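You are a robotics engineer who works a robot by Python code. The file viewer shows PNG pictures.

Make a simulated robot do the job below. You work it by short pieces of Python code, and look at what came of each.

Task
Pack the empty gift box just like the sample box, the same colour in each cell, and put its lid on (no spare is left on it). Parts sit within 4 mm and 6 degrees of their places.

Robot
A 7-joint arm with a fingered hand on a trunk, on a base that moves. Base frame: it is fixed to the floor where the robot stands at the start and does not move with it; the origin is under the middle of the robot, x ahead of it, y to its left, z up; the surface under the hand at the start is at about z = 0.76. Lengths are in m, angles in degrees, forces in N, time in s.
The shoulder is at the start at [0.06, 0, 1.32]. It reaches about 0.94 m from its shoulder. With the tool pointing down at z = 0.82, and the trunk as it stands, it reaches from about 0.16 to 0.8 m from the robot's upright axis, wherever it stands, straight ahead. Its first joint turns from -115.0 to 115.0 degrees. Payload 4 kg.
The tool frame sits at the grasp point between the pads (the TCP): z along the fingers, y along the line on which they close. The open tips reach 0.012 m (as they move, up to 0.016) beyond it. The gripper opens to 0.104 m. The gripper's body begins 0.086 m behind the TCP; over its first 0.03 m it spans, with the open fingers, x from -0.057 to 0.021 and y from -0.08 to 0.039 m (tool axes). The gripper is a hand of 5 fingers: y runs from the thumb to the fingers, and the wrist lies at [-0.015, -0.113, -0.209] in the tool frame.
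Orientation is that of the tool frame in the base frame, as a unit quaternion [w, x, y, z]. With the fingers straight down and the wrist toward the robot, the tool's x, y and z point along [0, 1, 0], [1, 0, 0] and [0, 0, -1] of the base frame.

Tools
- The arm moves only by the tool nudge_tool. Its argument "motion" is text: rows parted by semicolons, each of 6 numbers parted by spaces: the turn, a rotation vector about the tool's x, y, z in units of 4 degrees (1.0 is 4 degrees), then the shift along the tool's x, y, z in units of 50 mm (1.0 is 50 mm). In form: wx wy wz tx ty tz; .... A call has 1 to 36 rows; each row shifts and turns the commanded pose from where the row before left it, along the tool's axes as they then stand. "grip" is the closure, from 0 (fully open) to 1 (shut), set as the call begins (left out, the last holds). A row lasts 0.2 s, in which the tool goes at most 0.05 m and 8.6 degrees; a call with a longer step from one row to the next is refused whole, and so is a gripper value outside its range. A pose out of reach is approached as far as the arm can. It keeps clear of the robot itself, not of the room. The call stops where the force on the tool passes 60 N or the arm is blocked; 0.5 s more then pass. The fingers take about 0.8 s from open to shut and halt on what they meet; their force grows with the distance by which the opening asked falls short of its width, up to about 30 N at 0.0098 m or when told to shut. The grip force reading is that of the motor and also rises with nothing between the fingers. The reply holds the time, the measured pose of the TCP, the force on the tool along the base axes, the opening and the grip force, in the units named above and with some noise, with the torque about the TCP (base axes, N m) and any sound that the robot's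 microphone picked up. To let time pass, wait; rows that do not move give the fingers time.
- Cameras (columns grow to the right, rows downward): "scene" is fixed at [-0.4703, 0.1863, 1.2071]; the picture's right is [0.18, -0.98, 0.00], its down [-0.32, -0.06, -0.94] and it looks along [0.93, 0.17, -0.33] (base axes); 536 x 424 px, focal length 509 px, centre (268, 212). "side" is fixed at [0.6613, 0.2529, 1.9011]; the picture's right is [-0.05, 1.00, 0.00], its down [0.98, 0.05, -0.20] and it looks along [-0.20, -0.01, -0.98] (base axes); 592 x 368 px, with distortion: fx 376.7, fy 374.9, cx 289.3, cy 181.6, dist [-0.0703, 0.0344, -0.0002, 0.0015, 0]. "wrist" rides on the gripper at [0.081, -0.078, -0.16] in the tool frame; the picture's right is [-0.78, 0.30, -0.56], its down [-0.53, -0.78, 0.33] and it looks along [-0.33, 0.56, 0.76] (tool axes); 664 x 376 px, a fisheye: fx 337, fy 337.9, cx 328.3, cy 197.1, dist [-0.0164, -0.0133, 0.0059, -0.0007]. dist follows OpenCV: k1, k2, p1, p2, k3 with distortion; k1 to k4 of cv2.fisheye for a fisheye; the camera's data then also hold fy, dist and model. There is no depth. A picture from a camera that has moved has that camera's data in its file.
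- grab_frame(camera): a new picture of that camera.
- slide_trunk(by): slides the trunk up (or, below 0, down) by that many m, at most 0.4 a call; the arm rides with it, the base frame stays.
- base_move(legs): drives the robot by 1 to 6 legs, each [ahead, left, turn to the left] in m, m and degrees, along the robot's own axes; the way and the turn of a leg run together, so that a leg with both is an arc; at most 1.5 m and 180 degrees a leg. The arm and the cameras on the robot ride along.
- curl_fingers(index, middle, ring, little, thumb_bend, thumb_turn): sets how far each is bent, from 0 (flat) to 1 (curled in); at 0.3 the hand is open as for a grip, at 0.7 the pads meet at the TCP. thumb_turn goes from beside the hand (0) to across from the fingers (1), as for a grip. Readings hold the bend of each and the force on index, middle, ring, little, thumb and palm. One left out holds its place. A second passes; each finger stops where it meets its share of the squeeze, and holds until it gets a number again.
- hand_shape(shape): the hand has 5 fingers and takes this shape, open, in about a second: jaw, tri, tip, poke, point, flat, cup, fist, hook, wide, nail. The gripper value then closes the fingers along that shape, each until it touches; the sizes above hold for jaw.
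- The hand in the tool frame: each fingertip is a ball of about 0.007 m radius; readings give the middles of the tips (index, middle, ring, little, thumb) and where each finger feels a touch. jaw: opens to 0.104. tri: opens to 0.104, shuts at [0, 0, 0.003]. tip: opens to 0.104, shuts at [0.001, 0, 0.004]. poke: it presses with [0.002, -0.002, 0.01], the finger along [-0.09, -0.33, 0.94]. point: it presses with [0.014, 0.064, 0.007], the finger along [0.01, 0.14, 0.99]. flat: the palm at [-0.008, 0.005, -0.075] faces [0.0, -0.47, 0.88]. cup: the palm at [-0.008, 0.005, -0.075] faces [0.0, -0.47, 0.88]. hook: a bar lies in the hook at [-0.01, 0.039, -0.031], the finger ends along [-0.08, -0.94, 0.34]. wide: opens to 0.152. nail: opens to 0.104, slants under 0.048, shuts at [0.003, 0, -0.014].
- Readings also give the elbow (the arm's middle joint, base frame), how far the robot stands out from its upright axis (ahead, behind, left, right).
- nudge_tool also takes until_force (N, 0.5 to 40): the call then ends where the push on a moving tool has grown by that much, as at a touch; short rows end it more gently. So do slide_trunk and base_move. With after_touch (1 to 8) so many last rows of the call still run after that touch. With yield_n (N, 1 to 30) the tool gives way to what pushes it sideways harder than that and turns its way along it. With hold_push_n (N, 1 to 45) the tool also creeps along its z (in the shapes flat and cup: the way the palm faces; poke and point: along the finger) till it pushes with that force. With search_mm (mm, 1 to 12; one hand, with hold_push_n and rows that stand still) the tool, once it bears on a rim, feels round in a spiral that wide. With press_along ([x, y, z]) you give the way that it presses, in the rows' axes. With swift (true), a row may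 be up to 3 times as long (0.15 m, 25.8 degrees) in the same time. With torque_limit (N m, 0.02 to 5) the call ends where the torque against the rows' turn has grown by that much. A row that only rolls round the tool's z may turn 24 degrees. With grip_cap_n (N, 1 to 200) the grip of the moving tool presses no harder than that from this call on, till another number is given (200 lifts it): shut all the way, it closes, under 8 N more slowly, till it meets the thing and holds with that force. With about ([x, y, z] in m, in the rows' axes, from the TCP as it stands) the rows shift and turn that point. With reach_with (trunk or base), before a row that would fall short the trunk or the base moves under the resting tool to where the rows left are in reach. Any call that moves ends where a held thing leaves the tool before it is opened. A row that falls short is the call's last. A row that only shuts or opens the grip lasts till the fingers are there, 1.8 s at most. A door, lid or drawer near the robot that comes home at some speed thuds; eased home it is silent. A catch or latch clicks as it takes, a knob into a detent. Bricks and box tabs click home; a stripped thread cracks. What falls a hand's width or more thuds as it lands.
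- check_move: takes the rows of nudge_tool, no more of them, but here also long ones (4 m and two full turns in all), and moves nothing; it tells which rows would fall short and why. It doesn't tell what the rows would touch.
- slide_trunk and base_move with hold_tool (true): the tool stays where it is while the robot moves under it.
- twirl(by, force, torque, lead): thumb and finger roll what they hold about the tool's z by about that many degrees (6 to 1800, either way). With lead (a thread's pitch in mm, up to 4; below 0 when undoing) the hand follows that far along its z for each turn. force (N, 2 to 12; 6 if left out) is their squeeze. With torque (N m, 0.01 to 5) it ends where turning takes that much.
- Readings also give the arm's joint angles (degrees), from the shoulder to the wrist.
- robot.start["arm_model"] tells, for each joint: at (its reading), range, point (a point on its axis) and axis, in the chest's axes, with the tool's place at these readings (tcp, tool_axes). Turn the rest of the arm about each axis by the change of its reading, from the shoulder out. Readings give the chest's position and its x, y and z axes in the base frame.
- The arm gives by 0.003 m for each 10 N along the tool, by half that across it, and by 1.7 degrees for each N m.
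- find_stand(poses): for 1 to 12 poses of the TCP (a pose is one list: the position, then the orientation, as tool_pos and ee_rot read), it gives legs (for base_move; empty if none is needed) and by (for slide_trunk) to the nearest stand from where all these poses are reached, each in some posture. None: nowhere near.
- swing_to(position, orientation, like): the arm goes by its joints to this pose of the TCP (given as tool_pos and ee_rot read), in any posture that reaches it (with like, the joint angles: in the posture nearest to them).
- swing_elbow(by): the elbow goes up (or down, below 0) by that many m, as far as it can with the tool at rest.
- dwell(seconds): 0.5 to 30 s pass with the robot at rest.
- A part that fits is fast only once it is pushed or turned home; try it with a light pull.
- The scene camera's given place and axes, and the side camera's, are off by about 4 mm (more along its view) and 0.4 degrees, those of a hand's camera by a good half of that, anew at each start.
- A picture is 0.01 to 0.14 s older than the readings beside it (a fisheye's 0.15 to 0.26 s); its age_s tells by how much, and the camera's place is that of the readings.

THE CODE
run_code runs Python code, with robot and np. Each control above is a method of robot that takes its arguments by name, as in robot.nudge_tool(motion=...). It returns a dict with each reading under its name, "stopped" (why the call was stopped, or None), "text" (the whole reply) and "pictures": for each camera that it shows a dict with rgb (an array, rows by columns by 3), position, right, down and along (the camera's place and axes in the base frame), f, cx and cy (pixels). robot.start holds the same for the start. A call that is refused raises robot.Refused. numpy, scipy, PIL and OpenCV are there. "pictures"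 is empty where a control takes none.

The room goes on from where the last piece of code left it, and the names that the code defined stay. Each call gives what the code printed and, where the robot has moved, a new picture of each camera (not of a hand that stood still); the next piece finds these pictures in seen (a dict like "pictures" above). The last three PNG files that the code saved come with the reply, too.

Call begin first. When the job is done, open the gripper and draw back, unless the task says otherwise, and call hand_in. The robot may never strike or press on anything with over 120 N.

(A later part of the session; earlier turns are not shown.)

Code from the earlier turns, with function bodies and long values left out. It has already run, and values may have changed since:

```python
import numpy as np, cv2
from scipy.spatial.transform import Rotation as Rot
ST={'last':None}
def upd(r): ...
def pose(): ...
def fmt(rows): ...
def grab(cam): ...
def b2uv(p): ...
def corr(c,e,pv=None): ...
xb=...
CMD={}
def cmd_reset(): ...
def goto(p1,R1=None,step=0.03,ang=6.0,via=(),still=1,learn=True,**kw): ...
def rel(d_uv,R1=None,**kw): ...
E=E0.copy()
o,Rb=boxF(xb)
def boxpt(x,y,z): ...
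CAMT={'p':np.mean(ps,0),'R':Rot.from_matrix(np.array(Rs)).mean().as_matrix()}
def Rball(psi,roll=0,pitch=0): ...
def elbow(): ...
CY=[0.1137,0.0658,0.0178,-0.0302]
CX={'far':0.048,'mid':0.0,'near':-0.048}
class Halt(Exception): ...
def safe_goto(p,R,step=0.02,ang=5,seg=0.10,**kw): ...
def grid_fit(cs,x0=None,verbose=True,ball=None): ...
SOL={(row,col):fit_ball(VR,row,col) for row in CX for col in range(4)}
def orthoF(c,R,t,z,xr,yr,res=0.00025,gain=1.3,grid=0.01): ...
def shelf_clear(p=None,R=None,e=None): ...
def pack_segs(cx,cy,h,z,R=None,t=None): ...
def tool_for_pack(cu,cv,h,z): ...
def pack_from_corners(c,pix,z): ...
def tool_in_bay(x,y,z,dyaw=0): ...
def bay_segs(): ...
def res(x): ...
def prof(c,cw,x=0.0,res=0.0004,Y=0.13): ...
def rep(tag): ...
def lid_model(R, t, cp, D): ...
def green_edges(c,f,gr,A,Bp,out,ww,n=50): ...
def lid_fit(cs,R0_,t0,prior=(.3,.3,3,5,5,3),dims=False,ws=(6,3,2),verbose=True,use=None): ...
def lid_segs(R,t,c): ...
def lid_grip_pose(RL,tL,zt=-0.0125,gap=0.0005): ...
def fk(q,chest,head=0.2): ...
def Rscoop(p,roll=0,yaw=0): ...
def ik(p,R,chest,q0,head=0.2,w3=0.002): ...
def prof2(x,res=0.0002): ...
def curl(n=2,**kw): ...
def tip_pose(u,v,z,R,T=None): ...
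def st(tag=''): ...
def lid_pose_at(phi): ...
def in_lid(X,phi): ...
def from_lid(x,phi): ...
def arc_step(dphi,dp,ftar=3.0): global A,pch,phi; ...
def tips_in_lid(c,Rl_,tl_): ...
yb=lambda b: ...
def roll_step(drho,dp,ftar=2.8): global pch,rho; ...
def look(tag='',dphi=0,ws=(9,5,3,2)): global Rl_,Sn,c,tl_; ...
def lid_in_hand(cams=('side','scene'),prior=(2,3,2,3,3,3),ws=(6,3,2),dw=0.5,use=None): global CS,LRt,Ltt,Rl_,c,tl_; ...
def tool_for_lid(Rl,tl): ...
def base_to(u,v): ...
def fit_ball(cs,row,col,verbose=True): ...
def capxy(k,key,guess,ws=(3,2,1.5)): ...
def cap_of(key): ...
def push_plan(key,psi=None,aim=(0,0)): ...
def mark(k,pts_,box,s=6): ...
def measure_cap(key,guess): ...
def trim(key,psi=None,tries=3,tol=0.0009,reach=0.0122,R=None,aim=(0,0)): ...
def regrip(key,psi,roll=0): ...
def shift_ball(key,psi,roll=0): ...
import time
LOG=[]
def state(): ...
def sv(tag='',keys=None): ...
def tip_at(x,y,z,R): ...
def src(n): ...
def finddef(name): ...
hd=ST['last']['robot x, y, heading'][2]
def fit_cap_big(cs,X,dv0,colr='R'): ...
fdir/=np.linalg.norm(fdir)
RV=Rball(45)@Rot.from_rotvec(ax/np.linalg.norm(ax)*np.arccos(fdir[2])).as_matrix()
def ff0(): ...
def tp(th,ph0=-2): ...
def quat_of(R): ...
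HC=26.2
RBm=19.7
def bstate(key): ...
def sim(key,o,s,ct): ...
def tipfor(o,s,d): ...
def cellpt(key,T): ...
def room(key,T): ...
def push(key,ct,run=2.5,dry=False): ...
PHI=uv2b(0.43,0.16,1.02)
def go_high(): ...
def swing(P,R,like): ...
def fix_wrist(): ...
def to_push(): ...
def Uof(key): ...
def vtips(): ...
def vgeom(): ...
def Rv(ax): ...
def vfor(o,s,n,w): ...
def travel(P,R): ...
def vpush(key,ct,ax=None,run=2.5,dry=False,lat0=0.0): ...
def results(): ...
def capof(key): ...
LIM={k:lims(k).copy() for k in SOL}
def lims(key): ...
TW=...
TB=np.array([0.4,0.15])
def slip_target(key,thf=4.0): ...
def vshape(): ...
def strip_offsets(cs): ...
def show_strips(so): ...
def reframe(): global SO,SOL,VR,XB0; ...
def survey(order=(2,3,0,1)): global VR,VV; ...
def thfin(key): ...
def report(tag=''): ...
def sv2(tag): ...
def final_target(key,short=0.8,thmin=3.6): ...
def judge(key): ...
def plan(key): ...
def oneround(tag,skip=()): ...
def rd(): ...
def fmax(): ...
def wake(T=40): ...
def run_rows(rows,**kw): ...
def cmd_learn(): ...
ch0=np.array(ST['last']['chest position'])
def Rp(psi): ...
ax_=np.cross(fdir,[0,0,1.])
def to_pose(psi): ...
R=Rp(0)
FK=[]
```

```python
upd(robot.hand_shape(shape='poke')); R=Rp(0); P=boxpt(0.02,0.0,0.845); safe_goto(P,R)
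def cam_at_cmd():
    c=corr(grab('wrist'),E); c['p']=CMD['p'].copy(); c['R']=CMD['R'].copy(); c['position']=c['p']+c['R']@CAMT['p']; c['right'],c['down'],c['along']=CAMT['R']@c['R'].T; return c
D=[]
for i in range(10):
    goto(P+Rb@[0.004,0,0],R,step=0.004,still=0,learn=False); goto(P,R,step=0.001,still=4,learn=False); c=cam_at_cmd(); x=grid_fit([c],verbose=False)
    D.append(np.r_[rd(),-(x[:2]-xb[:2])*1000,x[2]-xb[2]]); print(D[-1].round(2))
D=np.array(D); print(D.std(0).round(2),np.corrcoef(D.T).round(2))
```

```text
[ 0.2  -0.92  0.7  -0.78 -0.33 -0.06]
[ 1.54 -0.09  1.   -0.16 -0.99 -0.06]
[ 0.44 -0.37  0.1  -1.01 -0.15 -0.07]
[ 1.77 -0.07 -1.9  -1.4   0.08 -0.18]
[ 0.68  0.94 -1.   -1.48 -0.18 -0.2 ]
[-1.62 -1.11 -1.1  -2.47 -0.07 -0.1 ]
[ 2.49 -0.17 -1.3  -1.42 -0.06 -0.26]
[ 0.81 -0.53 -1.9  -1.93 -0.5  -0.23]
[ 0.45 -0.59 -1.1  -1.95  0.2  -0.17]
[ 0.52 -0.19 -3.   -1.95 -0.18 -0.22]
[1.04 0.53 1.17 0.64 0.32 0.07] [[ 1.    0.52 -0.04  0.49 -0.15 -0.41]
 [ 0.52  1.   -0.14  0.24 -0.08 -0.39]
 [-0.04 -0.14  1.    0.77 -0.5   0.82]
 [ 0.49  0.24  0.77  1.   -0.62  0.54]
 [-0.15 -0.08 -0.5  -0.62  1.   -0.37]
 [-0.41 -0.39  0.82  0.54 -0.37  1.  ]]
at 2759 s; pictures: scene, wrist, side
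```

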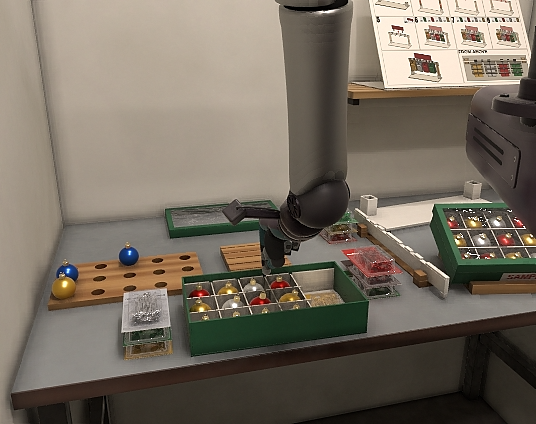

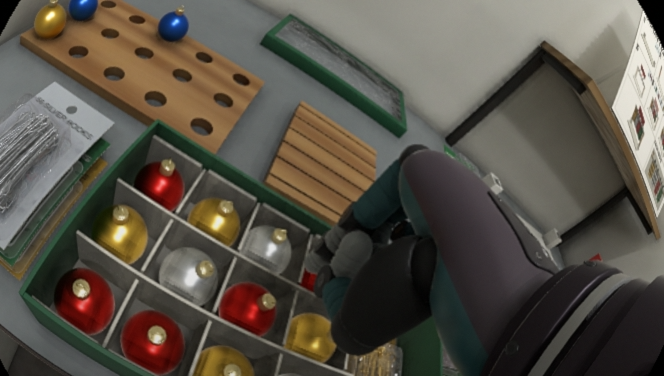

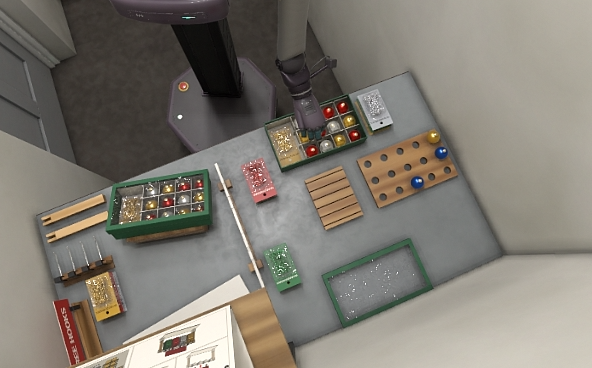

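```python
TPC=np.array([0.0029,0.0,0.0028]); PB=dict(xy=np.array([0.6,-1.7]),r=-0.3); PL=[]
def push(key,ct,run=2.5):
    o,s=bstate(key); ct=np.array(ct,float); c=o+HC*s; d=ct-c; n=np.linalg.norm(d); d/=n; o1,s1=sim(key,o,s,ct)
    T0=tipfor(o,s,d); T1=tipfor(o1,s1,d); om,sm=sim(key,o,s,(c+ct)/2); Tm=tipfor(om,sm,d); d3=np.r_[d,0]
    while run>1.2 and (room(key,T0-d3*run)<9 or np.abs(T0-d3*run)[:2].max()>20): run-=0.1
    Ts=T0-d3*run; rm=room(key,Ts)
    if np.abs(Ts[:2]).max()>19: Ts[2]=max(Ts[2],28.3)
    print('  %s%d %s->%s'%(key[0][0],key[1],c.round(1),ct.round(1)),end='')
    if rm<8.0: print(' NO ROOM %.1f'%rm); return False
    cor=np.r_[PB['xy']-PB['r']*d,0]; W=lambda T:cellpt(key,T+cor)-RV@TPC
    if CMD['p'][2]<0.83: rel([0,0,0.834-CMD['p'][2]],step=0.012,still=0)
    safe_goto(W(Ts)*[1,1,0]+[0,0,0.835],RV,ang=6,step=0.025)
    goto(W(Ts)+[0,0,0.008],RV,step=0.008,still=1); goto(W(Ts),RV,step=0.003,still=1)
    if ff0()>0.45: print(' touched at start',ff0()); rel([0,0,0.025],step=0.008); return False
    goto(W(T1),RV,via=[(W(Tm),RV)] if n>4 else (),step=0.001,still=1,learn=False); act=rd(); f=ff0()
    goto(CMD['p']-Rb@d3*0.002+[0,0,0.022],RV,via=[(CMD['p']-Rb@d3*0.002+[0,0,0.003],RV)],step=0.007,still=0,learn=False)
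    print(' ff',f,end=';'); PL.append(dict(key=key,c0=c,ct=ct,d=d,act=act,cor=cor[:2].copy(),res=None))
    SOL[key]=(cellpt(key,np.r_[o1,0]),Rb@np.r_[s1,np.sqrt(1-s1@s1)]); return True
def results():
    out=[]
    for p in PL:
        if p['res'] is None:
            e=(capof(p['key'])-p['ct'])@p['d']; p['res']=e; p['moved']=(capof(p['key'])-p['c0'])@p['d']
            out.append('%s%d d%.0f n%.1f e%.1f r%.1f'%(p['key'][0][0],p['key'][1],np.degrees(np.arctan2(p['d'][1],p['d'][0])),np.linalg.norm(p['ct']-p['c0']),e,p['act'][:2]@p['d']))
    print('  ',' | '.join(out)); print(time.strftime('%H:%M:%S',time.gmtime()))
def judge(key):
    a,sg=TW[key]; o,s=bstate(key); th=np.degrees(np.arcsin(s))-TB; L=LIM[key][a][1 if sg>0 else 0]; gap=sg*(L-o[a])
    tp=sg*th[a]; ta=th[1-a]; fin=tp+(np.degrees(gap/RBm) if gap>0.35 else 0); return tp,ta,gap,fin
def need(key):
    a,sg=TW[key]; tp,ta,gap,fin=judge(key); g=gap if gap>0.35 else 0; roll=g*(RBm+HC)/RBm
    if fin<2.4: ep=roll+HC*np.radians(3.0-fin)
    else: ep=roll-1.0 if tp<0.6*fin else 0
    ea=-(RBm+HC)*np.radians(ta) if abs(ta)>max(0.7,0.22*tp) else 0
    return (ep if ep>0.2 else 0),ea,fin
def oneround(tag,only=None):
    to_push()
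    for k in sorted(SOL,key=lambda k:(k[1],k[0])):
        if only and k not in only: continue
        a,sg=TW[k]; ep,ea,fin=need(k)
        if ep>4: 
            ct=capof(k); ct[a]+=sg*(ep-1.0); ct[1-a]+=ea; push(k,ct); continue
        if ea: ct=capof(k); ct[1-a]+=ea*0.9; push(k,ct)
        if ep: ct=capof(k); ct[a]+=sg*ep; push(k,ct)
    print(); sv2(tag); print('  ',' '.join('%s%d:%s'%(k[0][0],k[1],np.round(need(k),1)) for k in SOL))
oneround('round 9')
```

```text
f0 [ 6.  -0.9]->[6.  0.2] ff 0.1;  m0 [1.9 4.9]->[1.1 4.9] ff 0.0;  n0 [-2.9  0.3]->[-2.9  1.1] ff 0.0;  n0 [-2.9  1.1]->[-3.8  1.1] ff 0.0;  f1 [ 1.8 -3.2]->[ 1.2 -3.2] ff 0.0;  f1 [ 1.2 -3.2]->[ 1.2 -3.9] ff 0.0;  m1 [ 0.7 -9.2]->[1.8 2.9] ff 0.0;  n1 [-2.9  0.7]->[-3.6  0.7] ff 0.0;  f2 [4.3 2.1]->[4.3 1.1] ff 0.0;  f2 [4.3 1.1]->[5.  1.1] ff 0.0;  m2 [ 0.7 -4.5]->[-0.5  3.6] ff 0.0;  n2 [-3.6  3.7]->[-3.6  0.5] ff 0.0;  f3 [5.4 2.7]->[5.4 0.6] ff 0.0;  m3 [ -0.4 -10.8]->[-0.4  3.7] ff 0.0;  n3 [-3.   1.4]->[-3.   0.8] ff 0.0;  n3 [-3.   0.8]->[-3.8  0.8] ff 0.1;
-- round 9 box [373.8 180.4] -0.08 dev [ 0.1  -0.44 -0.01]
  f0  3.5 -0.3 t  5.3  -1.5 [4.5] | f1  0.6 -2.9 t -0.2  -8.9 [8.9] | f2  3.3 -0.6 t  2.2  -4.0 [1.8] | f3  3.6 -0.6 t  4.0  -2.1 [2.9]
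  m0  1.1  3.4 t  1.4   3.2 [2.2] | m1 -0.5  1.6 t -5.4  -1.3 [3.1] | m2 -0.4  2.1 t  1.2  -1.4 [1.3] | m3 -2.7  2.8 t -4.0  -3.6 [-2.8]
  n0 -2.6  0.9 t -3.4  -0.5 [3.8] | n1 -2.7  0.9 t -3.5   1.0 [3.9] | n2 -2.5 -0.6 t -2.0  -2.3 [2.9] | n3 -2.6 -0.1 t -2.7  -2.0 [3.3]
  strips x [0.3, 0.8] y [0.1, 0.0, 0.0, -0.1]
   f0 d90 n1.1 e-1.1 r-1.1 | m0 d180 n0.8 e-0.6 r-1.2 | n0 d90 n0.8 e-0.5 r-0.6 | n0 d180 n0.9 e0.4 r-0.0 | f1 d180 n0.6 e0.6 r0.3 | f1 d-90 n0.7 e3.0 r1.1 | m1 d85 n12.1 e-2.3 r-0.1 | n1 d180 n0.7 e0.7 r1.9 | f2 d-90 n1.0 e3.5 r-0.6 | f2 d0 n0.7 e-0.6 r-0.3 | m2 d98 n8.2 e-2.1 r-0.8 | n2 d-90 n3.1 e2.2 r0.2 | f3 d-90 n2.1 e2.1 r-1.2 | m3 d90 n14.5 e-2.5 r-0.0 | n3 d-90 n0.6 e1.8 r0.6 | n3 d180 n0.7 e0.1 r-0.6
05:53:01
   f0:[0.  1.3 4.9] f1:[0. 0. 9.] f2:[0.5 3.3 1.8] f3:[0.  1.8 3.5] m0:[ 0.  -0.8  3.1] m1:[2.6 4.6 3.1] m2:[ 3.1 -0.7  1.3] m3:[ 3.1  3.5 -3.7] n0:[0.  0.  3.8] n1:[ 0.  -0.7  3.9] n2:[0.3 2.  2.4] n3:[0.  1.8 3.1]
at 2883 s; pictures: scene, wrist, side
```

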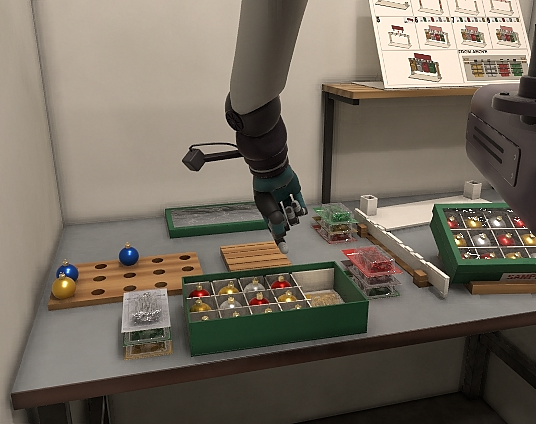

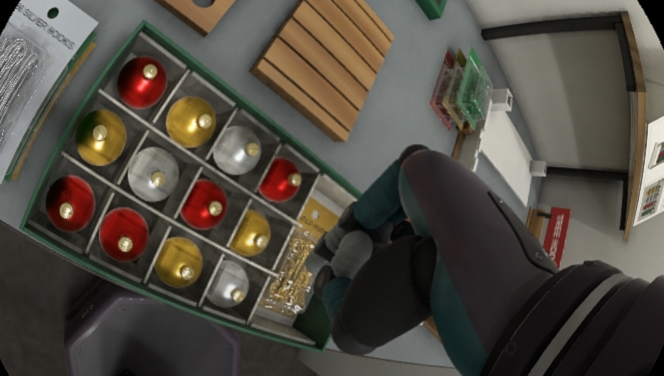

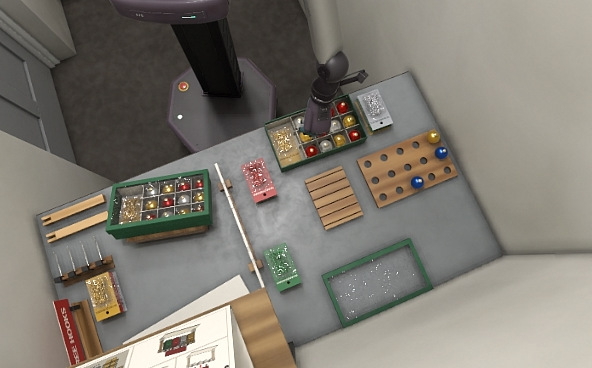

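```python
PB['xy']=np.array([0.9,0.7]); TW[('far',1)]=(0,1)
def oneround(tag,only=None,redo=5.2):
    to_push()
    for k in sorted(SOL,key=lambda k:(k[1],k[0])):
        if only and k not in only: continue
        a,sg=TW[k]; ep,ea,fin=need(k)
        if fin>redo:
            if abs(ea)>2: ct=capof(k); ct[1-a]+=ea; push(k,ct)
            else: ct=slip_target(k,thf=2.6); push(k,ct)
            continue
        if ep>4.5: 
            ct=capof(k); ct[a]+=sg*(ep-1.5); ct[1-a]+=ea; push(k,ct); continue
        if ea: ct=capof(k); ct[1-a]+=ea*0.9; push(k,ct)
        if ep and abs(ea)<3: ct=capof(k); ct[a]+=sg*ep; push(k,ct)
    print(); sv2(tag); print('  ',' '.join('%s%d:%s'%(k[0][0],k[1],np.round(need(k),1)) for k in SOL))
oneround('round 10')
```

```text
f0 [ 5.9 -0.9]->[5.9 0.2] ff 0.0;  m0 [1.8 4.9]->[1.1 4.9] ff 0.0;  f1 [ 0.5 -6.9]->[0.5 0.3] ff 0.0;  m1 [-3.  1.]->[1.2 1. ] ff 0.0;  n1 [-4.3  1.4]->[-4.3  0.7] ff 0.0;  f2 [ 4.4 -2.4]->[4.4 0.6] ff 0.0;  m2 [0.1 1.5]->[-0.5  1.5] ff 0.0;  m2 [-0.5  1.5]->[-0.5  4.6] ff 0.0;  n2 [-3.4 -1.6]->[-3.4  0.1] ff 0.1;  n2 [-3.4  0.1]->[-3.6  0.1] ff 0.0;  f3 [ 5.4 -1.5]->[5.4 0.1] ff 0.0;  m3 [-4.5  1.2]->[-1.4  1.2] ff 0.1;  n3 [-3.8 -1. ]->[-3.8  0.6] ff 0.0;
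-- round 10 box [373.8 180.4] -0.08 dev [-0.13 -0.04  0.01]
  f0  3.4  0.1 t  5.5   0.2 [4.9] | f1 -0.6  0.4 t -3.7   0.6 [7.6] | f2  3.4  1.3 t  2.4   0.8 [1.9] | f3  3.6  1.0 t  4.0   1.9 [2.9]
  m0  0.9  3.5 t  0.6   3.3 [2.0] | m1  1.9  0.6 t  1.1  -4.2 [3.4] | m2 -0.7  3.5 t  0.2   2.9 [4.3] | m3 -1.1  2.0 t  1.0  -6.0 [-2.5]
  n0 -2.6  0.9 t -3.4  -0.2 [4.0] | n1 -2.6  0.3 t -3.7  -0.8 [4.3] | n2 -2.6  0.4 t -2.5   0.2 [3.1] | n3 -2.6  0.9 t -2.6   0.2 [3.3]
  strips x [0.3, 0.8] y [0.2, 0.9, 0.2, -0.0]
   f0 d90 n1.2 e-0.1 r-0.5 | m0 d180 n0.7 e-0.2 r-0.6 | f1 d90 n7.2 e0.4 r-0.5 | m1 d0 n4.2 e1.2 r1.3 | n1 d-90 n0.6 e0.7 r1.2 | f2 d90 n3.0 e1.1 r-0.7 | m2 d180 n0.6 e0.2 r0.4 | m2 d90 n3.1 e0.3 r-0.7 | n2 d90 n1.8 e0.3 r-1.9 | n2 d180 n0.3 e0.1 r-0.9 | f3 d90 n1.6 e1.8 r0.5 | m3 d0 n3.1 e0.8 r-0.9 | n3 d90 n1.6 e0.4 r-0.5
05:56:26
   f0:[0.  0.  5.1] f1:[8.3 0.  7.6] f2:[0.5 0.  2. ] f3:[ 0.  -1.4  3.6] m0:[0.  0.  3.1] m1:[ 5.2 -0.6  3.4] m2:[0.  0.  4.3] m3:[ 5.4  0.  -2.5] n0:[0.  0.  3.8] n1:[0.  0.7 4.1] n2:[0.  0.  2.9] n3:[0. 0. 3.]
at 2985 s; pictures: scene, wrist, side
```

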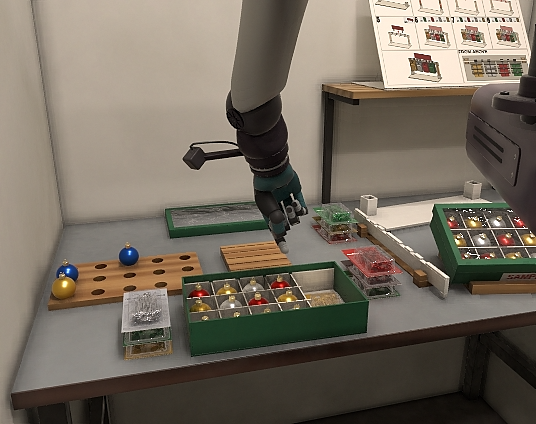

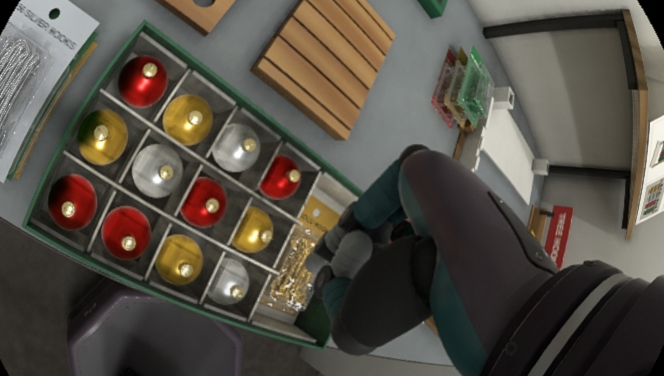

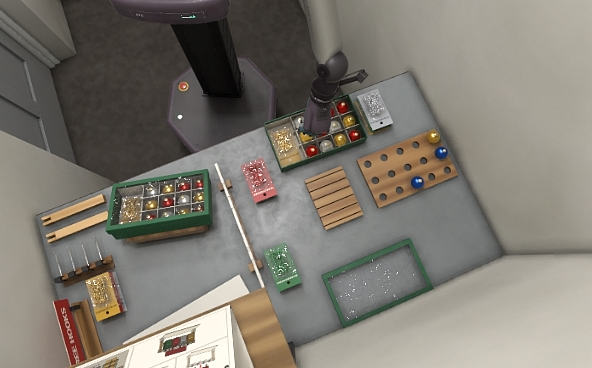

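```python
PB['r']=0.2
oneround('round 11',redo=5.5)
oneround('round 12',redo=5.5)
```

```text
f1 [-2.3  0.7]->[-8.2  0.3] ff 0.0;  m1 [ 2.4 -1.3]->[1.8 2.4] ff 0.1;  n1 [-4.2 -0. ]->[-4.2  0.7] ff 0.1;  f2 [4.5 1.7]->[4.9 1.7] ff 0.1;  f3 [5.4 1.9]->[5.4 0.6] ff 0.1;  m3 [-0.6 -0.7]->[-0.6  3.2] ff 0.0;
-- round 11 box [373.8 180.4] -0.08 dev [-0.33 -0.34  0.03]
  f0  3.6  0.2 t  5.3   0.0 [4.2] | f1 -2.3  0.1 t -9.0  -0.2 [7.2] | f2  3.4  0.6 t  2.3  -1.0 [1.9] | f3  3.5  0.6 t  4.1   0.8 [3.4]
  m0  0.9  3.5 t  0.4   3.1 [1.8] | m1  1.3  2.4 t -0.4   0.7 [2.9] | m2 -0.8  3.3 t  0.1   3.0 [4.4] | m3 -1.5  3.5 t -0.2   2.0 [3.0]
  n0 -2.7  1.0 t -3.3  -0.6 [3.6] | n1 -2.7  1.2 t -3.5   1.9 [3.9] | n2 -2.6  0.3 t -2.6   0.1 [3.2] | n3 -2.6  0.8 t -2.7   0.4 [3.3]
  strips x [0.2, 0.8] y [0.1, 0.7, 0.8, -0.2]
   f1 d-176 n5.9 e-1.8 r-2.7 | m1 d99 n3.8 e0.3 r0.3 | n1 d90 n0.7 e1.4 r0.4 | f2 d0 n0.5 e-0.5 r0.5 | f3 d-90 n1.3 e-0.4 r-0.2 | m3 d90 n3.9 e1.2 r0.1
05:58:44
   f0:[0.  0.  4.9] f1:[12.3  0.   7.2] f2:[0.5 0.9 1.9] f3:[0.  0.  3.7] m0:[0. 0. 3.] m1:[0.9 0.6 2.9] m2:[0.  0.  4.4] m3:[0. 0. 3.] n0:[0.  0.  3.7] n1:[ 0.  -1.4  3.9] n2:[0. 0. 3.] n3:[0.  0.  3.1]
  f1 [-6.4  0. ]->[-8.4  0.2] ff 0.0;  m1 [1.2 2.7]->[1.7 2.7] ff 0.0;  m1 [1.7 2.7]->[1.7 3.6] ff 0.1;  n1 [-4.3  2.1]->[-4.3  0.8] ff 0.1;  f2 [4.4 0.1]->[4.4 0.9] ff 0.0;  f2 [4.4 0.9]->[4.9 0.9] ff 0.2;
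-- round 12 box [373.8 180.4] -0.08 dev [ 0.47 -0.3   0.05]
  f0  3.5  0.2 t  5.5   0.1 [4.7] | f1 -2.7  0.1 t-10.3  -0.2 [7.1] | f2  3.4  0.4 t  2.7  -1.5 [2.2] | f3  3.5  0.6 t  3.8   0.9 [2.9]
  m0  0.9  3.5 t  0.6   3.2 [2.0] | m1  1.8  3.5 t  0.9   3.7 [4.6] | m2 -0.8  3.2 t  0.1   3.0 [4.2] | m3 -1.5  3.4 t  0.1   2.2 [3.2]
  n0 -2.6  0.8 t -3.4  -0.3 [3.8] | n1 -2.7  1.1 t -3.5   1.6 [3.8] | n2 -2.6  0.2 t -2.6   0.1 [3.1] | n3 -2.6  0.7 t -2.7   0.4 [3.3]
  strips x [0.0, 0.5] y [0.8, 0.6, 0.7, -0.2]
   f1 d175 n2.0 e-1.1 r0.3 | m1 d0 n0.5 e0.4 r0.1 | m1 d90 n0.9 e1.6 r0.8 | n1 d-90 n1.3 e-1.0 r-1.5 | f2 d90 n0.8 e-1.2 r-0.8 | f2 d0 n0.5 e-0.3 r-0.3
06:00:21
   f0:[0.  0.  5.1] f1:[13.2  0.   7.1] f2:[0.3 1.3 2.3] f3:[ 0.  -0.6  3.4] m0:[0.  0.  3.1] m1:[0.  0.  4.6] m2:[0.  0.  4.2] m3:[0.  0.  3.2] n0:[0.  0.  3.8] n1:[ 0.  -1.1  3.9] n2:[0. 0. 3.] n3:[0.  0.  3.1]
at 3109 s; pictures: scene, wrist, side
```

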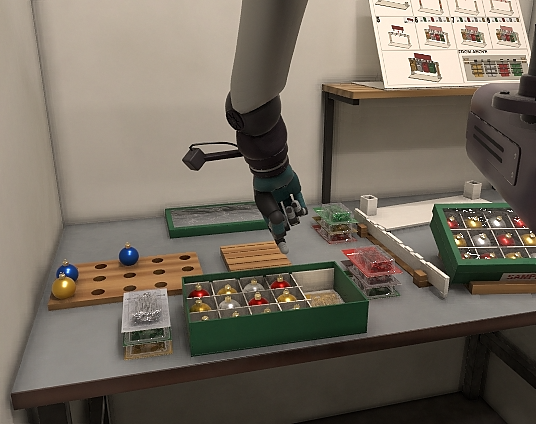

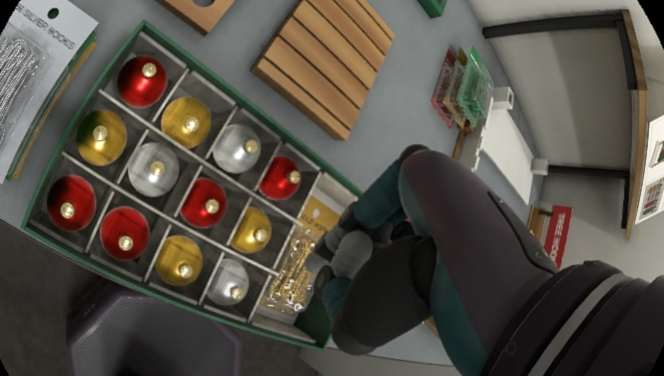

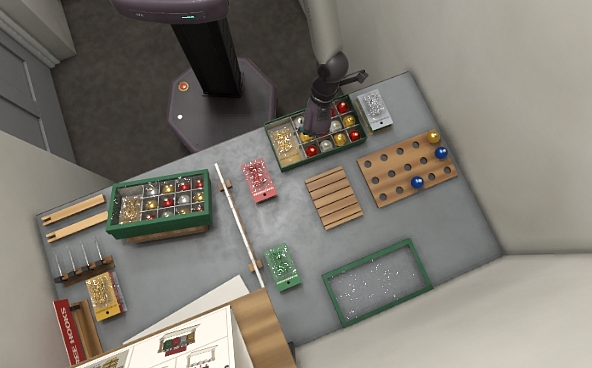

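```python
def wake(T=40):
    to_push(); W=lambda z:boxpt(0,-0.1385,z)-RV@TPC
    safe_goto(W(0.86),RV); goto(W(0.829),RV,step=0.008); z=0.826
    for i in range(10):
        goto(W(z),RV,step=0.001,still=1,learn=False)
        if ff0()>=0.5: break
        z-=0.0006
    print('  touch at',round(z,4),ST['last']['finger forces'],end=' ')
    for i in range(int(T//10)): upd(robot.dwell(seconds=10)); print(ff0(),end=' ')
    rel([0,0,0.004],step=0.002); rel([0,0,0.04],step=0.015); print()
wake(40); sv2('long wake')
```

```text
touch at 0.823 [1.7, 0.0, 0.0, 0.0, 0.0, 0.0] 2.6 3.0 3.2 2.8 
-- long wake box [373.8 180.4] -0.08 dev [-0.39 -0.39 -0.12]
  f0  3.3  3.3 t  5.5   8.4 [5.3] | f1 -2.5 -2.4 t-10.0  -8.5 [6.8] | f2  3.0 -2.4 t  1.6  -9.4 [2.3] | f3  3.6  2.7 t  3.8   7.2 [2.8]
  m0  2.8  3.6 t  6.8   3.0 [1.5] | m1  2.4 -2.6 t  2.7 -13.8 [4.6] | m2 -1.9 -2.6 t -3.3 -14.9 [2.3] | m3 -2.9 -2.8 t -4.4 -16.1 [1.8]
  n0  3.8 -2.0 t 16.3  -9.2 [3.6] | n1  3.5  3.1 t 14.1   6.8 [4.5] | n2  3.2  2.5 t 14.2   7.0 [3.6] | n3 -2.6 -2.9 t -2.4 -10.2 [2.9]
  strips x [0.0, 0.5] y [0.6, 0.1, 0.2, 0.0]
   
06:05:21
at 3185 s; pictures: scene, wrist, side
```

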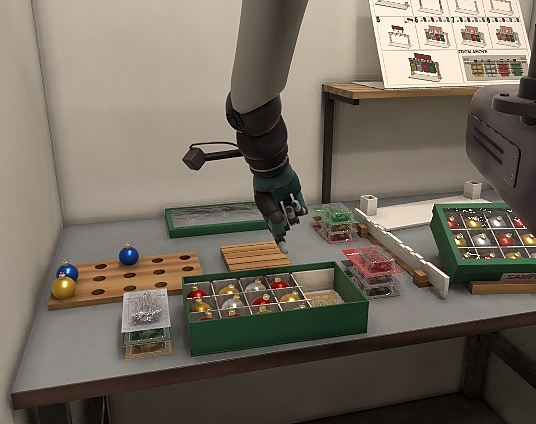

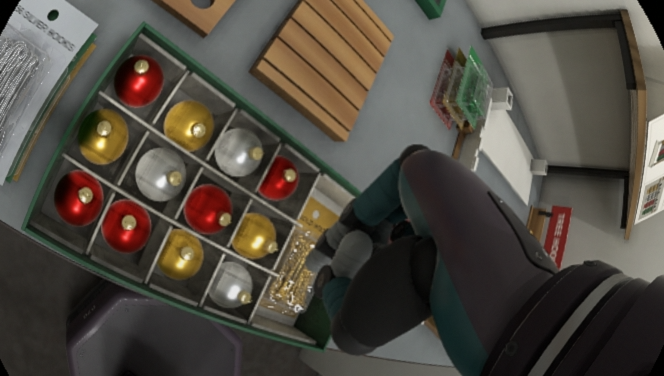

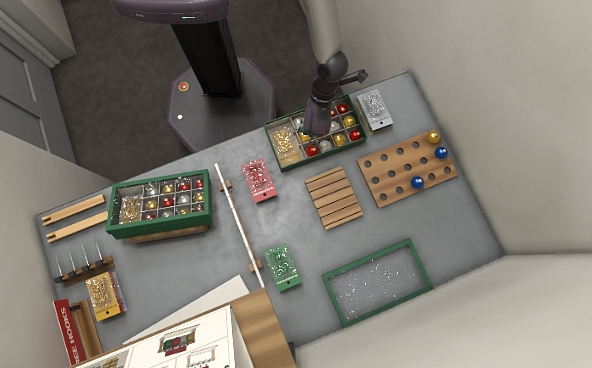

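```python
OB=np.array([0.45,0.35]); UB=OB-RBm*np.radians(TB)
def tilt_true(key): o,s=bstate(key); return np.degrees(np.arcsin(s))-TB
def feasible(key,d):
    o,s=bstate(key); T0=tipfor(o,s,d); return room(key,T0-np.r_[d,0]*1.2)>=8.05
def push_to(key,ct,maxlen=14):
    c=capof(key); e=np.array(ct)-c; n=np.linalg.norm(e); a0=np.arctan2(e[1],e[0])
    for da in sorted(np.radians(np.arange(-75,76,3)),key=abs):
        d=np.array([np.cos(a0+da),np.sin(a0+da)])
        if feasible(key,d): return push(key,c+d*min(maxlen,n*np.cos(da) if abs(da)<0.6 else max(n*np.cos(da),3.0)))
    print('  no way for',key); return False
def want(key,utol=1.0,ttol=0.5,aim=None):
    U=Uof(key); Ut=U-UB; a=int(np.abs(Ut).argmax()); o,s=bstate(key); c=capof(key)
    up=U+(RBm+HC)*np.radians(TB+(0 if aim is None else np.array(aim)))
    if abs(Ut[a])>utol:
        sg=np.sign(Ut[a]); L=LIM[key][a][1 if sg>0 else 0]; L=L+(0.3 if a==1 and sg>0 and key[1]==0 else 0); ct=up.copy(); ct[a]=L+HC*np.sin((L-UB[a])/RBm)
        if abs(o[a]-L)<0.7: ct[1-a]=c[1-a]          # already at that wall: push straight
        return 'slip',ct
    if np.abs(up-c).max()>np.radians(ttol)*(RBm+HC): return 'up',up
    return 'ok',None
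def summary(**kw):
    for row in CX: print('  '+' | '.join('%s%d U%5.1f%5.1f t%5.1f%5.1f %-4s'%(row[0],c,*(Uof((row,c))-UB),*tilt_true((row,c)),want((row,c),**kw)[0]) for c in range(4)))
def cround(tag,only=None,**kw):
    to_push()
    for k in sorted(SOL,key=lambda k:(k[1],k[0])):
        if only and k not in only: continue
        w,ct=want(k,**kw)
        if w!='ok': push_to(k,ct)
    print(); survey(); LOG.append((tag,ST['last'].get('time'),xb.copy(),state())); print('--',tag,'dev',(ST['dev']*[1000,1000,1]).round(2)); results(); summary(**kw)
summary(); cround('c1'); cround('c2')
```

```text
f0 U  1.1  0.2 t  5.1  8.1 slip | f1 U  0.6  0.2 t-10.2 -8.5 up   | f2 U  2.1  0.5 t  1.2 -9.5 slip | f3 U  1.9 -0.0 t  3.4  7.0 slip
  m0 U  0.2  2.2 t  6.3  2.8 slip | m1 U  1.2  1.8 t  2.2-13.7 slip | m2 U -1.2  2.1 t -3.6-14.7 slip | m3 U -1.8  2.3 t -4.6-15.8 slip
  n0 U -1.9  0.8 t 15.3 -9.0 slip | n1 U -1.5  0.6 t 13.3  6.4 slip | n2 U -1.9 -0.2 t 13.4  6.6 slip | n3 U -2.1  0.3 t -2.7-10.2 slip
  f0 [5.8 7.1]->[7.4 7.1] ff 0.1;  m0 [5.9 4.9]->[5.9 7.5] ff 0.1;  n0 [10.9 -6. ]->[-2.  -0.7] ff 0.1;  f1 [-6.9 -6.2]->[1.2 0.6] ff 0.0;  m1 [ 3.6 -8.7]->[2.2 5.2] ff 0.0;  n1 [9.7 6.1]->[-3.7  1.9] ff 0.1;  f2 [ 3.7 -6.7]->[ 7.4 -6.7] ff 0.0;  m2 [-3.4 -9.2]->[-1.   4.6] ff 0.1;  n2 [9.5 5.6]->[-3.8  1.2] ff 0.0;  f3 [5.3 6. ]->[7.4 6. ] ff 0.1;  m3 [-4.8 -9.8]->[-1.9  3.9] ff 0.1;  n3 [-3.6 -7.5]->[-6.6 -7.5] ff 0.0;
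-- c1 dev [ 0.43 -0.5   0.04]
   f0 d0 n1.6 e-1.1 r-1.4 | m0 d90 n2.6 e1.1 r-0.5 | n0 d158 n14.0 e-0.5 r1.3 | f1 d40 n10.6 e-1.0 r0.5 | m1 d96 n14.0 e-0.5 r-1.6 | n1 d-163 n14.0 e0.3 r-0.7 | f2 d0 n3.7 e-1.3 r-1.5 | m2 d80 n14.0 e-1.4 r-0.9 | n2 d-162 n14.0 e-0.5 r-1.1 | f3 d0 n2.1 e0.1 r1.3 | m3 d78 n14.0 e0.1 r0.7 | n3 d180 n2.9 e-1.4 r-0.4
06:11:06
  f0 U  1.1  0.2 t  5.6  7.4 slip | f1 U  0.7  0.1 t  2.5 -5.0 up   | f2 U  1.1  0.2 t  5.3 -8.6 slip | f3 U  0.3 -0.0 t  8.2  3.3 up  
  m0 U  0.8 -0.8 t  4.5 11.3 up   | m1 U  1.1  2.0 t  1.0  2.9 slip | m2 U -1.2  2.0 t -5.1  1.7 slip | m3 U -1.7  2.2 t -4.2  2.2 slip
  n0 U -2.0  0.7 t -3.4-10.1 slip | n1 U -1.8  0.1 t -3.2  0.9 slip | n2 U -2.1 -0.2 t -1.1 -2.1 slip | n3 U -1.0  0.2 t -6.1-10.6 up  
  f0 [6.2 6.6]->[7.4 6.6] ff 0.0;  m0 [5.  8.7]->[-1.5  4.9] ff 0.0;  n0 [-4.1 -6.9]->[-6.6 -6.9] ff 0.0;  f1 [ 3.4 -3.5]->[1.4 0.5] ff 0.0;  m1 [2.5 4.7]->[2.5 7.9] ff 0.1;  n1 [-3.8  1.3]->[-6.6  1.3] ff 0.0;  f2 [ 6.  -6.3]->[ 7.4 -6.3] ff 0.0;  m2 [-4.6  3.8]->[-4.6  7.2] ff 0.0;  n2 [-2.4 -1.4]->[-6.6 -1.4] ff 0.0;  f3 [7.5 3. ]->[ 1.8 -0.8] touched at start 3.4
  m3 [-4.4  4.5]->[-4.4  8.4] touched at start 9.9
  n3 [-5.2 -7.8]->[-0.4  0.6] ff 0.0;
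-- c2 dev [ 0.31 -0.55  0.08]
   f0 d0 n1.1 e-0.5 r0.7 | m0 d-151 n7.6 e1.5 r-0.8 | n0 d180 n2.5 e-3.6 r-1.0 | f1 d116 n4.5 e-3.1 r-1.1 | m1 d90 n3.1 e-0.9 r-1.1 | n1 d180 n2.8 e-2.3 r0.0 | f2 d0 n1.3 e-1.2 r-0.8 | m2 d90 n3.4 e-0.0 r-0.9 | n2 d180 n4.2 e-5.0 r-0.2 | n3 d60 n9.8 e-0.1 r0.6
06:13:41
  f0 U  0.6  0.4 t  7.2  7.9 up   | f1 U  1.0  0.1 t  5.9 -1.4 up   | f2 U  1.0  0.2 t  5.7 -9.2 up   | f3 U  0.3  0.1 t  8.0  6.8 up  
  m0 U  0.6 -0.8 t -7.9 10.8 up   | m1 U  1.2  0.9 t  0.1  7.1 slip | m2 U -1.1  0.5 t -3.6  7.8 slip | m3 U -1.6  2.2 t -4.0-13.8 slip
  n0 U  0.4  0.5 t -5.1 -8.5 up   | n1 U -0.0  0.2 t -6.1  2.6 up   | n2 U -0.0 -0.4 t -2.7 -4.5 up   | n3 U -0.1  0.6 t  8.6 -6.2 up
at 3392 s; pictures: scene, wrist, side
```

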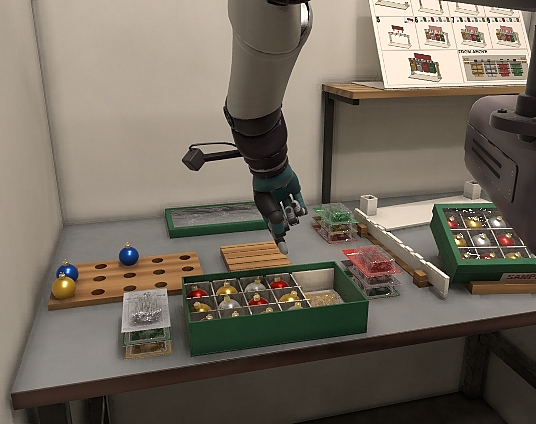

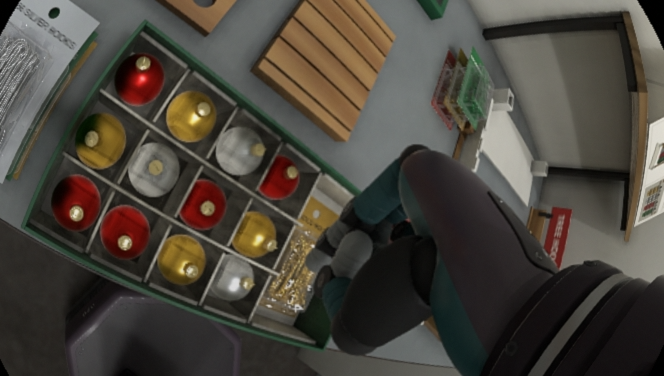

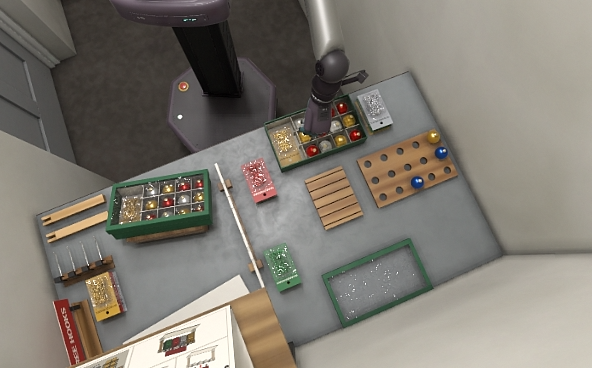

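```python
def feasible(key,d):
    o,s=bstate(key); T0=tipfor(o,s,d); return room(key,T0-np.r_[d,0]*1.2)>=8.7
class Woke(Exception): pass
def push(key,ct,run=2.5):
    o,s=bstate(key); ct=np.array(ct,float); c=o+HC*s; d=ct-c; n=np.linalg.norm(d); d/=n; o1,s1=sim(key,o,s,ct)
    T0=tipfor(o,s,d); T1=tipfor(o1,s1,d); om,sm=sim(key,o,s,(c+ct)/2); Tm=tipfor(om,sm,d); d3=np.r_[d,0]
    while run>1.25 and (room(key,T0-d3*run)<10 or np.abs(T0-d3*run)[:2].max()>20): run-=0.1
    Ts=T0-d3*run; rm=room(key,Ts)
    if np.abs(Ts[:2]).max()>19: Ts[2]=max(Ts[2],28.3)
    if rm<8.6: print(' NO ROOM',key,round(rm,1)); return False
    cor=np.r_[PB['xy']-PB['r']*d,0]; W=lambda T:cellpt(key,T+cor)-RV@TPC
    if CMD['p'][2]<0.83: rel([0,0,0.834-CMD['p'][2]],step=0.012,still=0)
    safe_goto(W(Ts)*[1,1,0]+[0,0,0.835],RV,ang=6,step=0.025)
    for dz,stp in ((0.012,0.006),(0.006,0.002),(0.0,0.002)):
        r=goto(W(Ts)+[0,0,dz],RV,step=stp,still=1,**(dict(until_force=3.0) if dz<0.01 else {}))
        if ff0()>0.45 or r['stopped']:
            f=ff0(); print(' touched',key,dz,f); rel([0,0,0.025],step=0.008)
            if f>0.45: raise Woke()
            return False
    goto(W(T1),RV,via=[(W(Tm),RV)] if n>4 else (),step=0.001,still=1,learn=False); act=rd(); f=ff0()
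    goto(CMD['p']-Rb@d3*0.002+[0,0,0.022],RV,via=[(CMD['p']-Rb@d3*0.002+[0,0,0.003],RV)],step=0.007,still=0,learn=False)
    PL.append(dict(key=key,c0=c,ct=ct,d=d,act=act,cor=cor[:2].copy(),r=PB['r'],res=None))
    SOL[key]=(cellpt(key,np.r_[o1,0]),Rb@np.r_[s1,np.sqrt(1-s1@s1)]); return True
def cround(tag,only=None,**kw):
    to_push()
    try:
        for k in sorted(SOL,key=lambda k:(k[1],k[0])):
            if only and k not in only: continue
            w,ct=want(k,**kw)
            if w!='ok': push_to(k,ct)
    except Woke: pass
    survey(); LOG.append((tag,ST['last'].get('time'),xb.copy(),state())); print('--',tag,'dev',(ST['dev']*[1000,1000,1]).round(2)); results(); summary(**kw)
cround('c3',utol=1.3); cround('c4',utol=1.3)
```

```text
touched ('far', 0) 0.006 2.1
-- c3 dev [ 1.23  0.63 -0.3 ]
   
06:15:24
  f0 U  0.4  0.2 t  7.3  8.0 up   | f1 U  1.0  0.0 t  5.8 -1.3 up   | f2 U  1.0  0.1 t  5.5 -9.0 up   | f3 U  0.5  0.1 t  7.8  6.7 up  
  m0 U  0.4 -0.7 t -7.8 11.0 up   | m1 U  1.1  0.9 t -1.2  7.1 up   | m2 U -1.2  0.6 t -4.3  7.8 up   | m3 U -1.6  2.1 t -3.7-15.7 slip
  n0 U  0.2  0.4 t -9.3 -8.4 up   | n1 U  0.1  0.4 t  2.9  8.8 up   | n2 U -0.2 -0.5 t -8.0 -7.4 up   | n3 U -0.0  0.2 t  8.6-10.5 up  
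STOPPED: stopped in row 4: the force on the tool changed by as much as was asked; the commanded pose now lies on the row's line, as far along as the tool got
 touched ('far', 0) 0.0 0.0
 touched ('far', 1) 0.0 2.5
-- c4 dev [0.65 0.49 0.01]
   m0 d-28 n9.6 e-0.0 r-1.2 | n0 d42 n10.0 e1.8 r-2.0
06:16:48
  f0 U  0.5  0.2 t  6.9  7.3 up   | f1 U  0.8  0.1 t  6.0 -3.5 up   | f2 U  1.0  0.3 t  4.1 -9.3 up   | f3 U  0.5  0.1 t  7.9  7.3 up  
  m0 U  0.9 -0.9 t  5.2 11.4 up   | m1 U  1.0  0.7 t -2.6  5.8 up   | m2 U -1.1  0.5 t -4.3  6.4 up   | m3 U -1.7  2.1 t -3.7-15.7 slip
  n0 U  0.5  0.5 t -3.3  6.5 up   | n1 U  0.2  0.2 t  8.2  8.0 up   | n2 U  0.1 -0.4 t -2.3 -7.0 up   | n3 U -0.1  0.3 t  8.1-10.6 up
at 3484 s; pictures: scene, wrist, side
```

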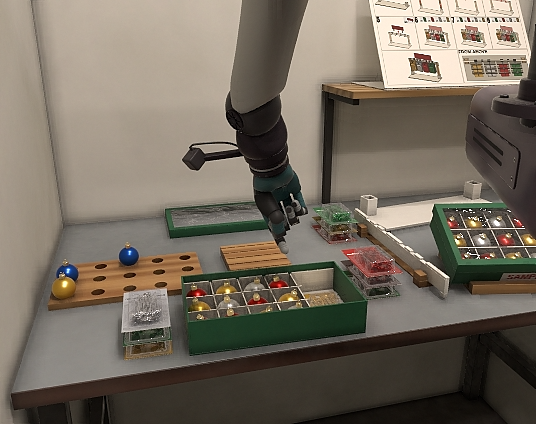

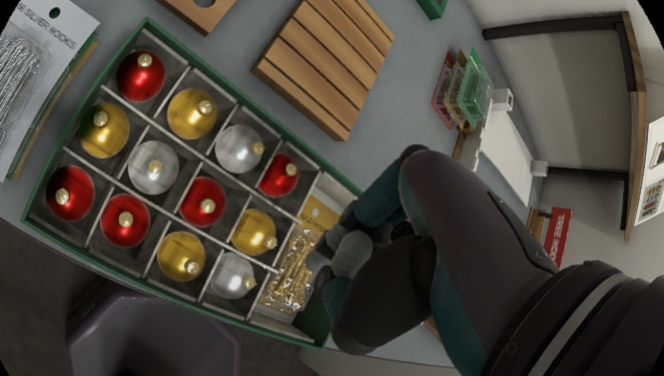

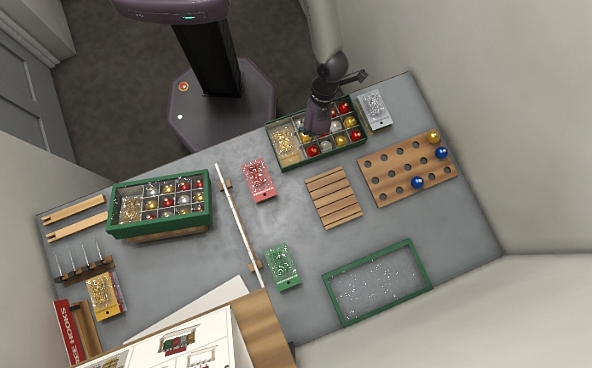

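```python
def room(key,T):
    x=CX[key[0]]*1000+T[0]; y=CY[key[1]]*1000+T[1]; return min(74-x-2.3,74+x,137-y-2.3)
TEST=[('mid',1),('mid',2),('near',1),('near',2),('near',3),('mid',3),('near',0)]
cround('c5',only=TEST,utol=1.3); cround('c6',only=TEST,utol=1.3,ttol=1.0)
```

```text
-- c5 dev [ 0.51  0.23 -0.04]
   n0 d-27 n4.7 e-1.8 r-2.5 | m1 d-66 n5.1 e-0.3 r-1.6 | n1 d-136 n9.1 e-0.7 r-0.3 | m2 d-56 n6.2 e-0.4 r0.8 | n2 d72 n5.9 e-0.5 r-0.7 | m3 d80 n14.0 e-0.6 r-0.0 | n3 d127 n10.7 e-1.2 r-0.7
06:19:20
  f0 U  0.5  0.3 t  7.2  7.1 up   | f1 U  0.9 -0.0 t  6.1 -3.4 up   | f2 U  0.9  0.0 t  4.5 -9.1 up   | f3 U  0.3 -0.1 t  8.1  7.3 up  
  m0 U  6.2 10.3 t-10.1-21.1 slip | m1 U  1.0  0.4 t  0.1  0.8 up   | m2 U -1.1  0.4 t -1.2 -0.1 up   | m3 U -1.6  2.3 t -4.1  1.1 slip
  n0 U  0.5  0.6 t  0.1  4.9 up   | n1 U  0.0 -0.1 t  0.8  1.0 up   | n2 U -0.0 -0.5 t -4.2  0.8 up   | n3 U -0.5  0.5 t -1.4 -3.7 up  
-- c6 dev [ 0.41  0.51 -0.1 ]
   n0 d-148 n3.0 e-1.0 r-0.6 | n1 d-129 n1.0 e-0.4 r0.9 | m2 d6 n1.0 e0.7 r-0.5 | n2 d-11 n3.4 e-0.2 r-0.6 | m3 d90 n3.6 e0.9 r-0.1 | n3 d70 n3.2 e0.9 r-1.3
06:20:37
  f0 U  0.3  0.4 t  7.3  7.1 up   | f1 U  0.9  0.1 t  6.1 -3.4 up   | f2 U  0.9  0.3 t  4.5 -8.0 up   | f3 U  0.5 -0.0 t  7.9  7.5 up  
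  m0 U  0.8 -0.8 t  5.6 11.3 up   | m1 U  1.0  0.6 t  0.1  0.6 ok   | m2 U -1.1  0.6 t  0.9 -0.3 ok   | m3 U -1.6 -0.0 t -3.8  9.6 slip
  n0 U  0.5  0.6 t -2.4  4.2 up   | n1 U  0.1  0.1 t  0.2  0.1 ok   | n2 U  0.1 -0.3 t -0.4 -0.6 ok   | n3 U -0.4  0.8 t -0.2  0.9 ok
at 3639 s; pictures: scene, wrist, side
```

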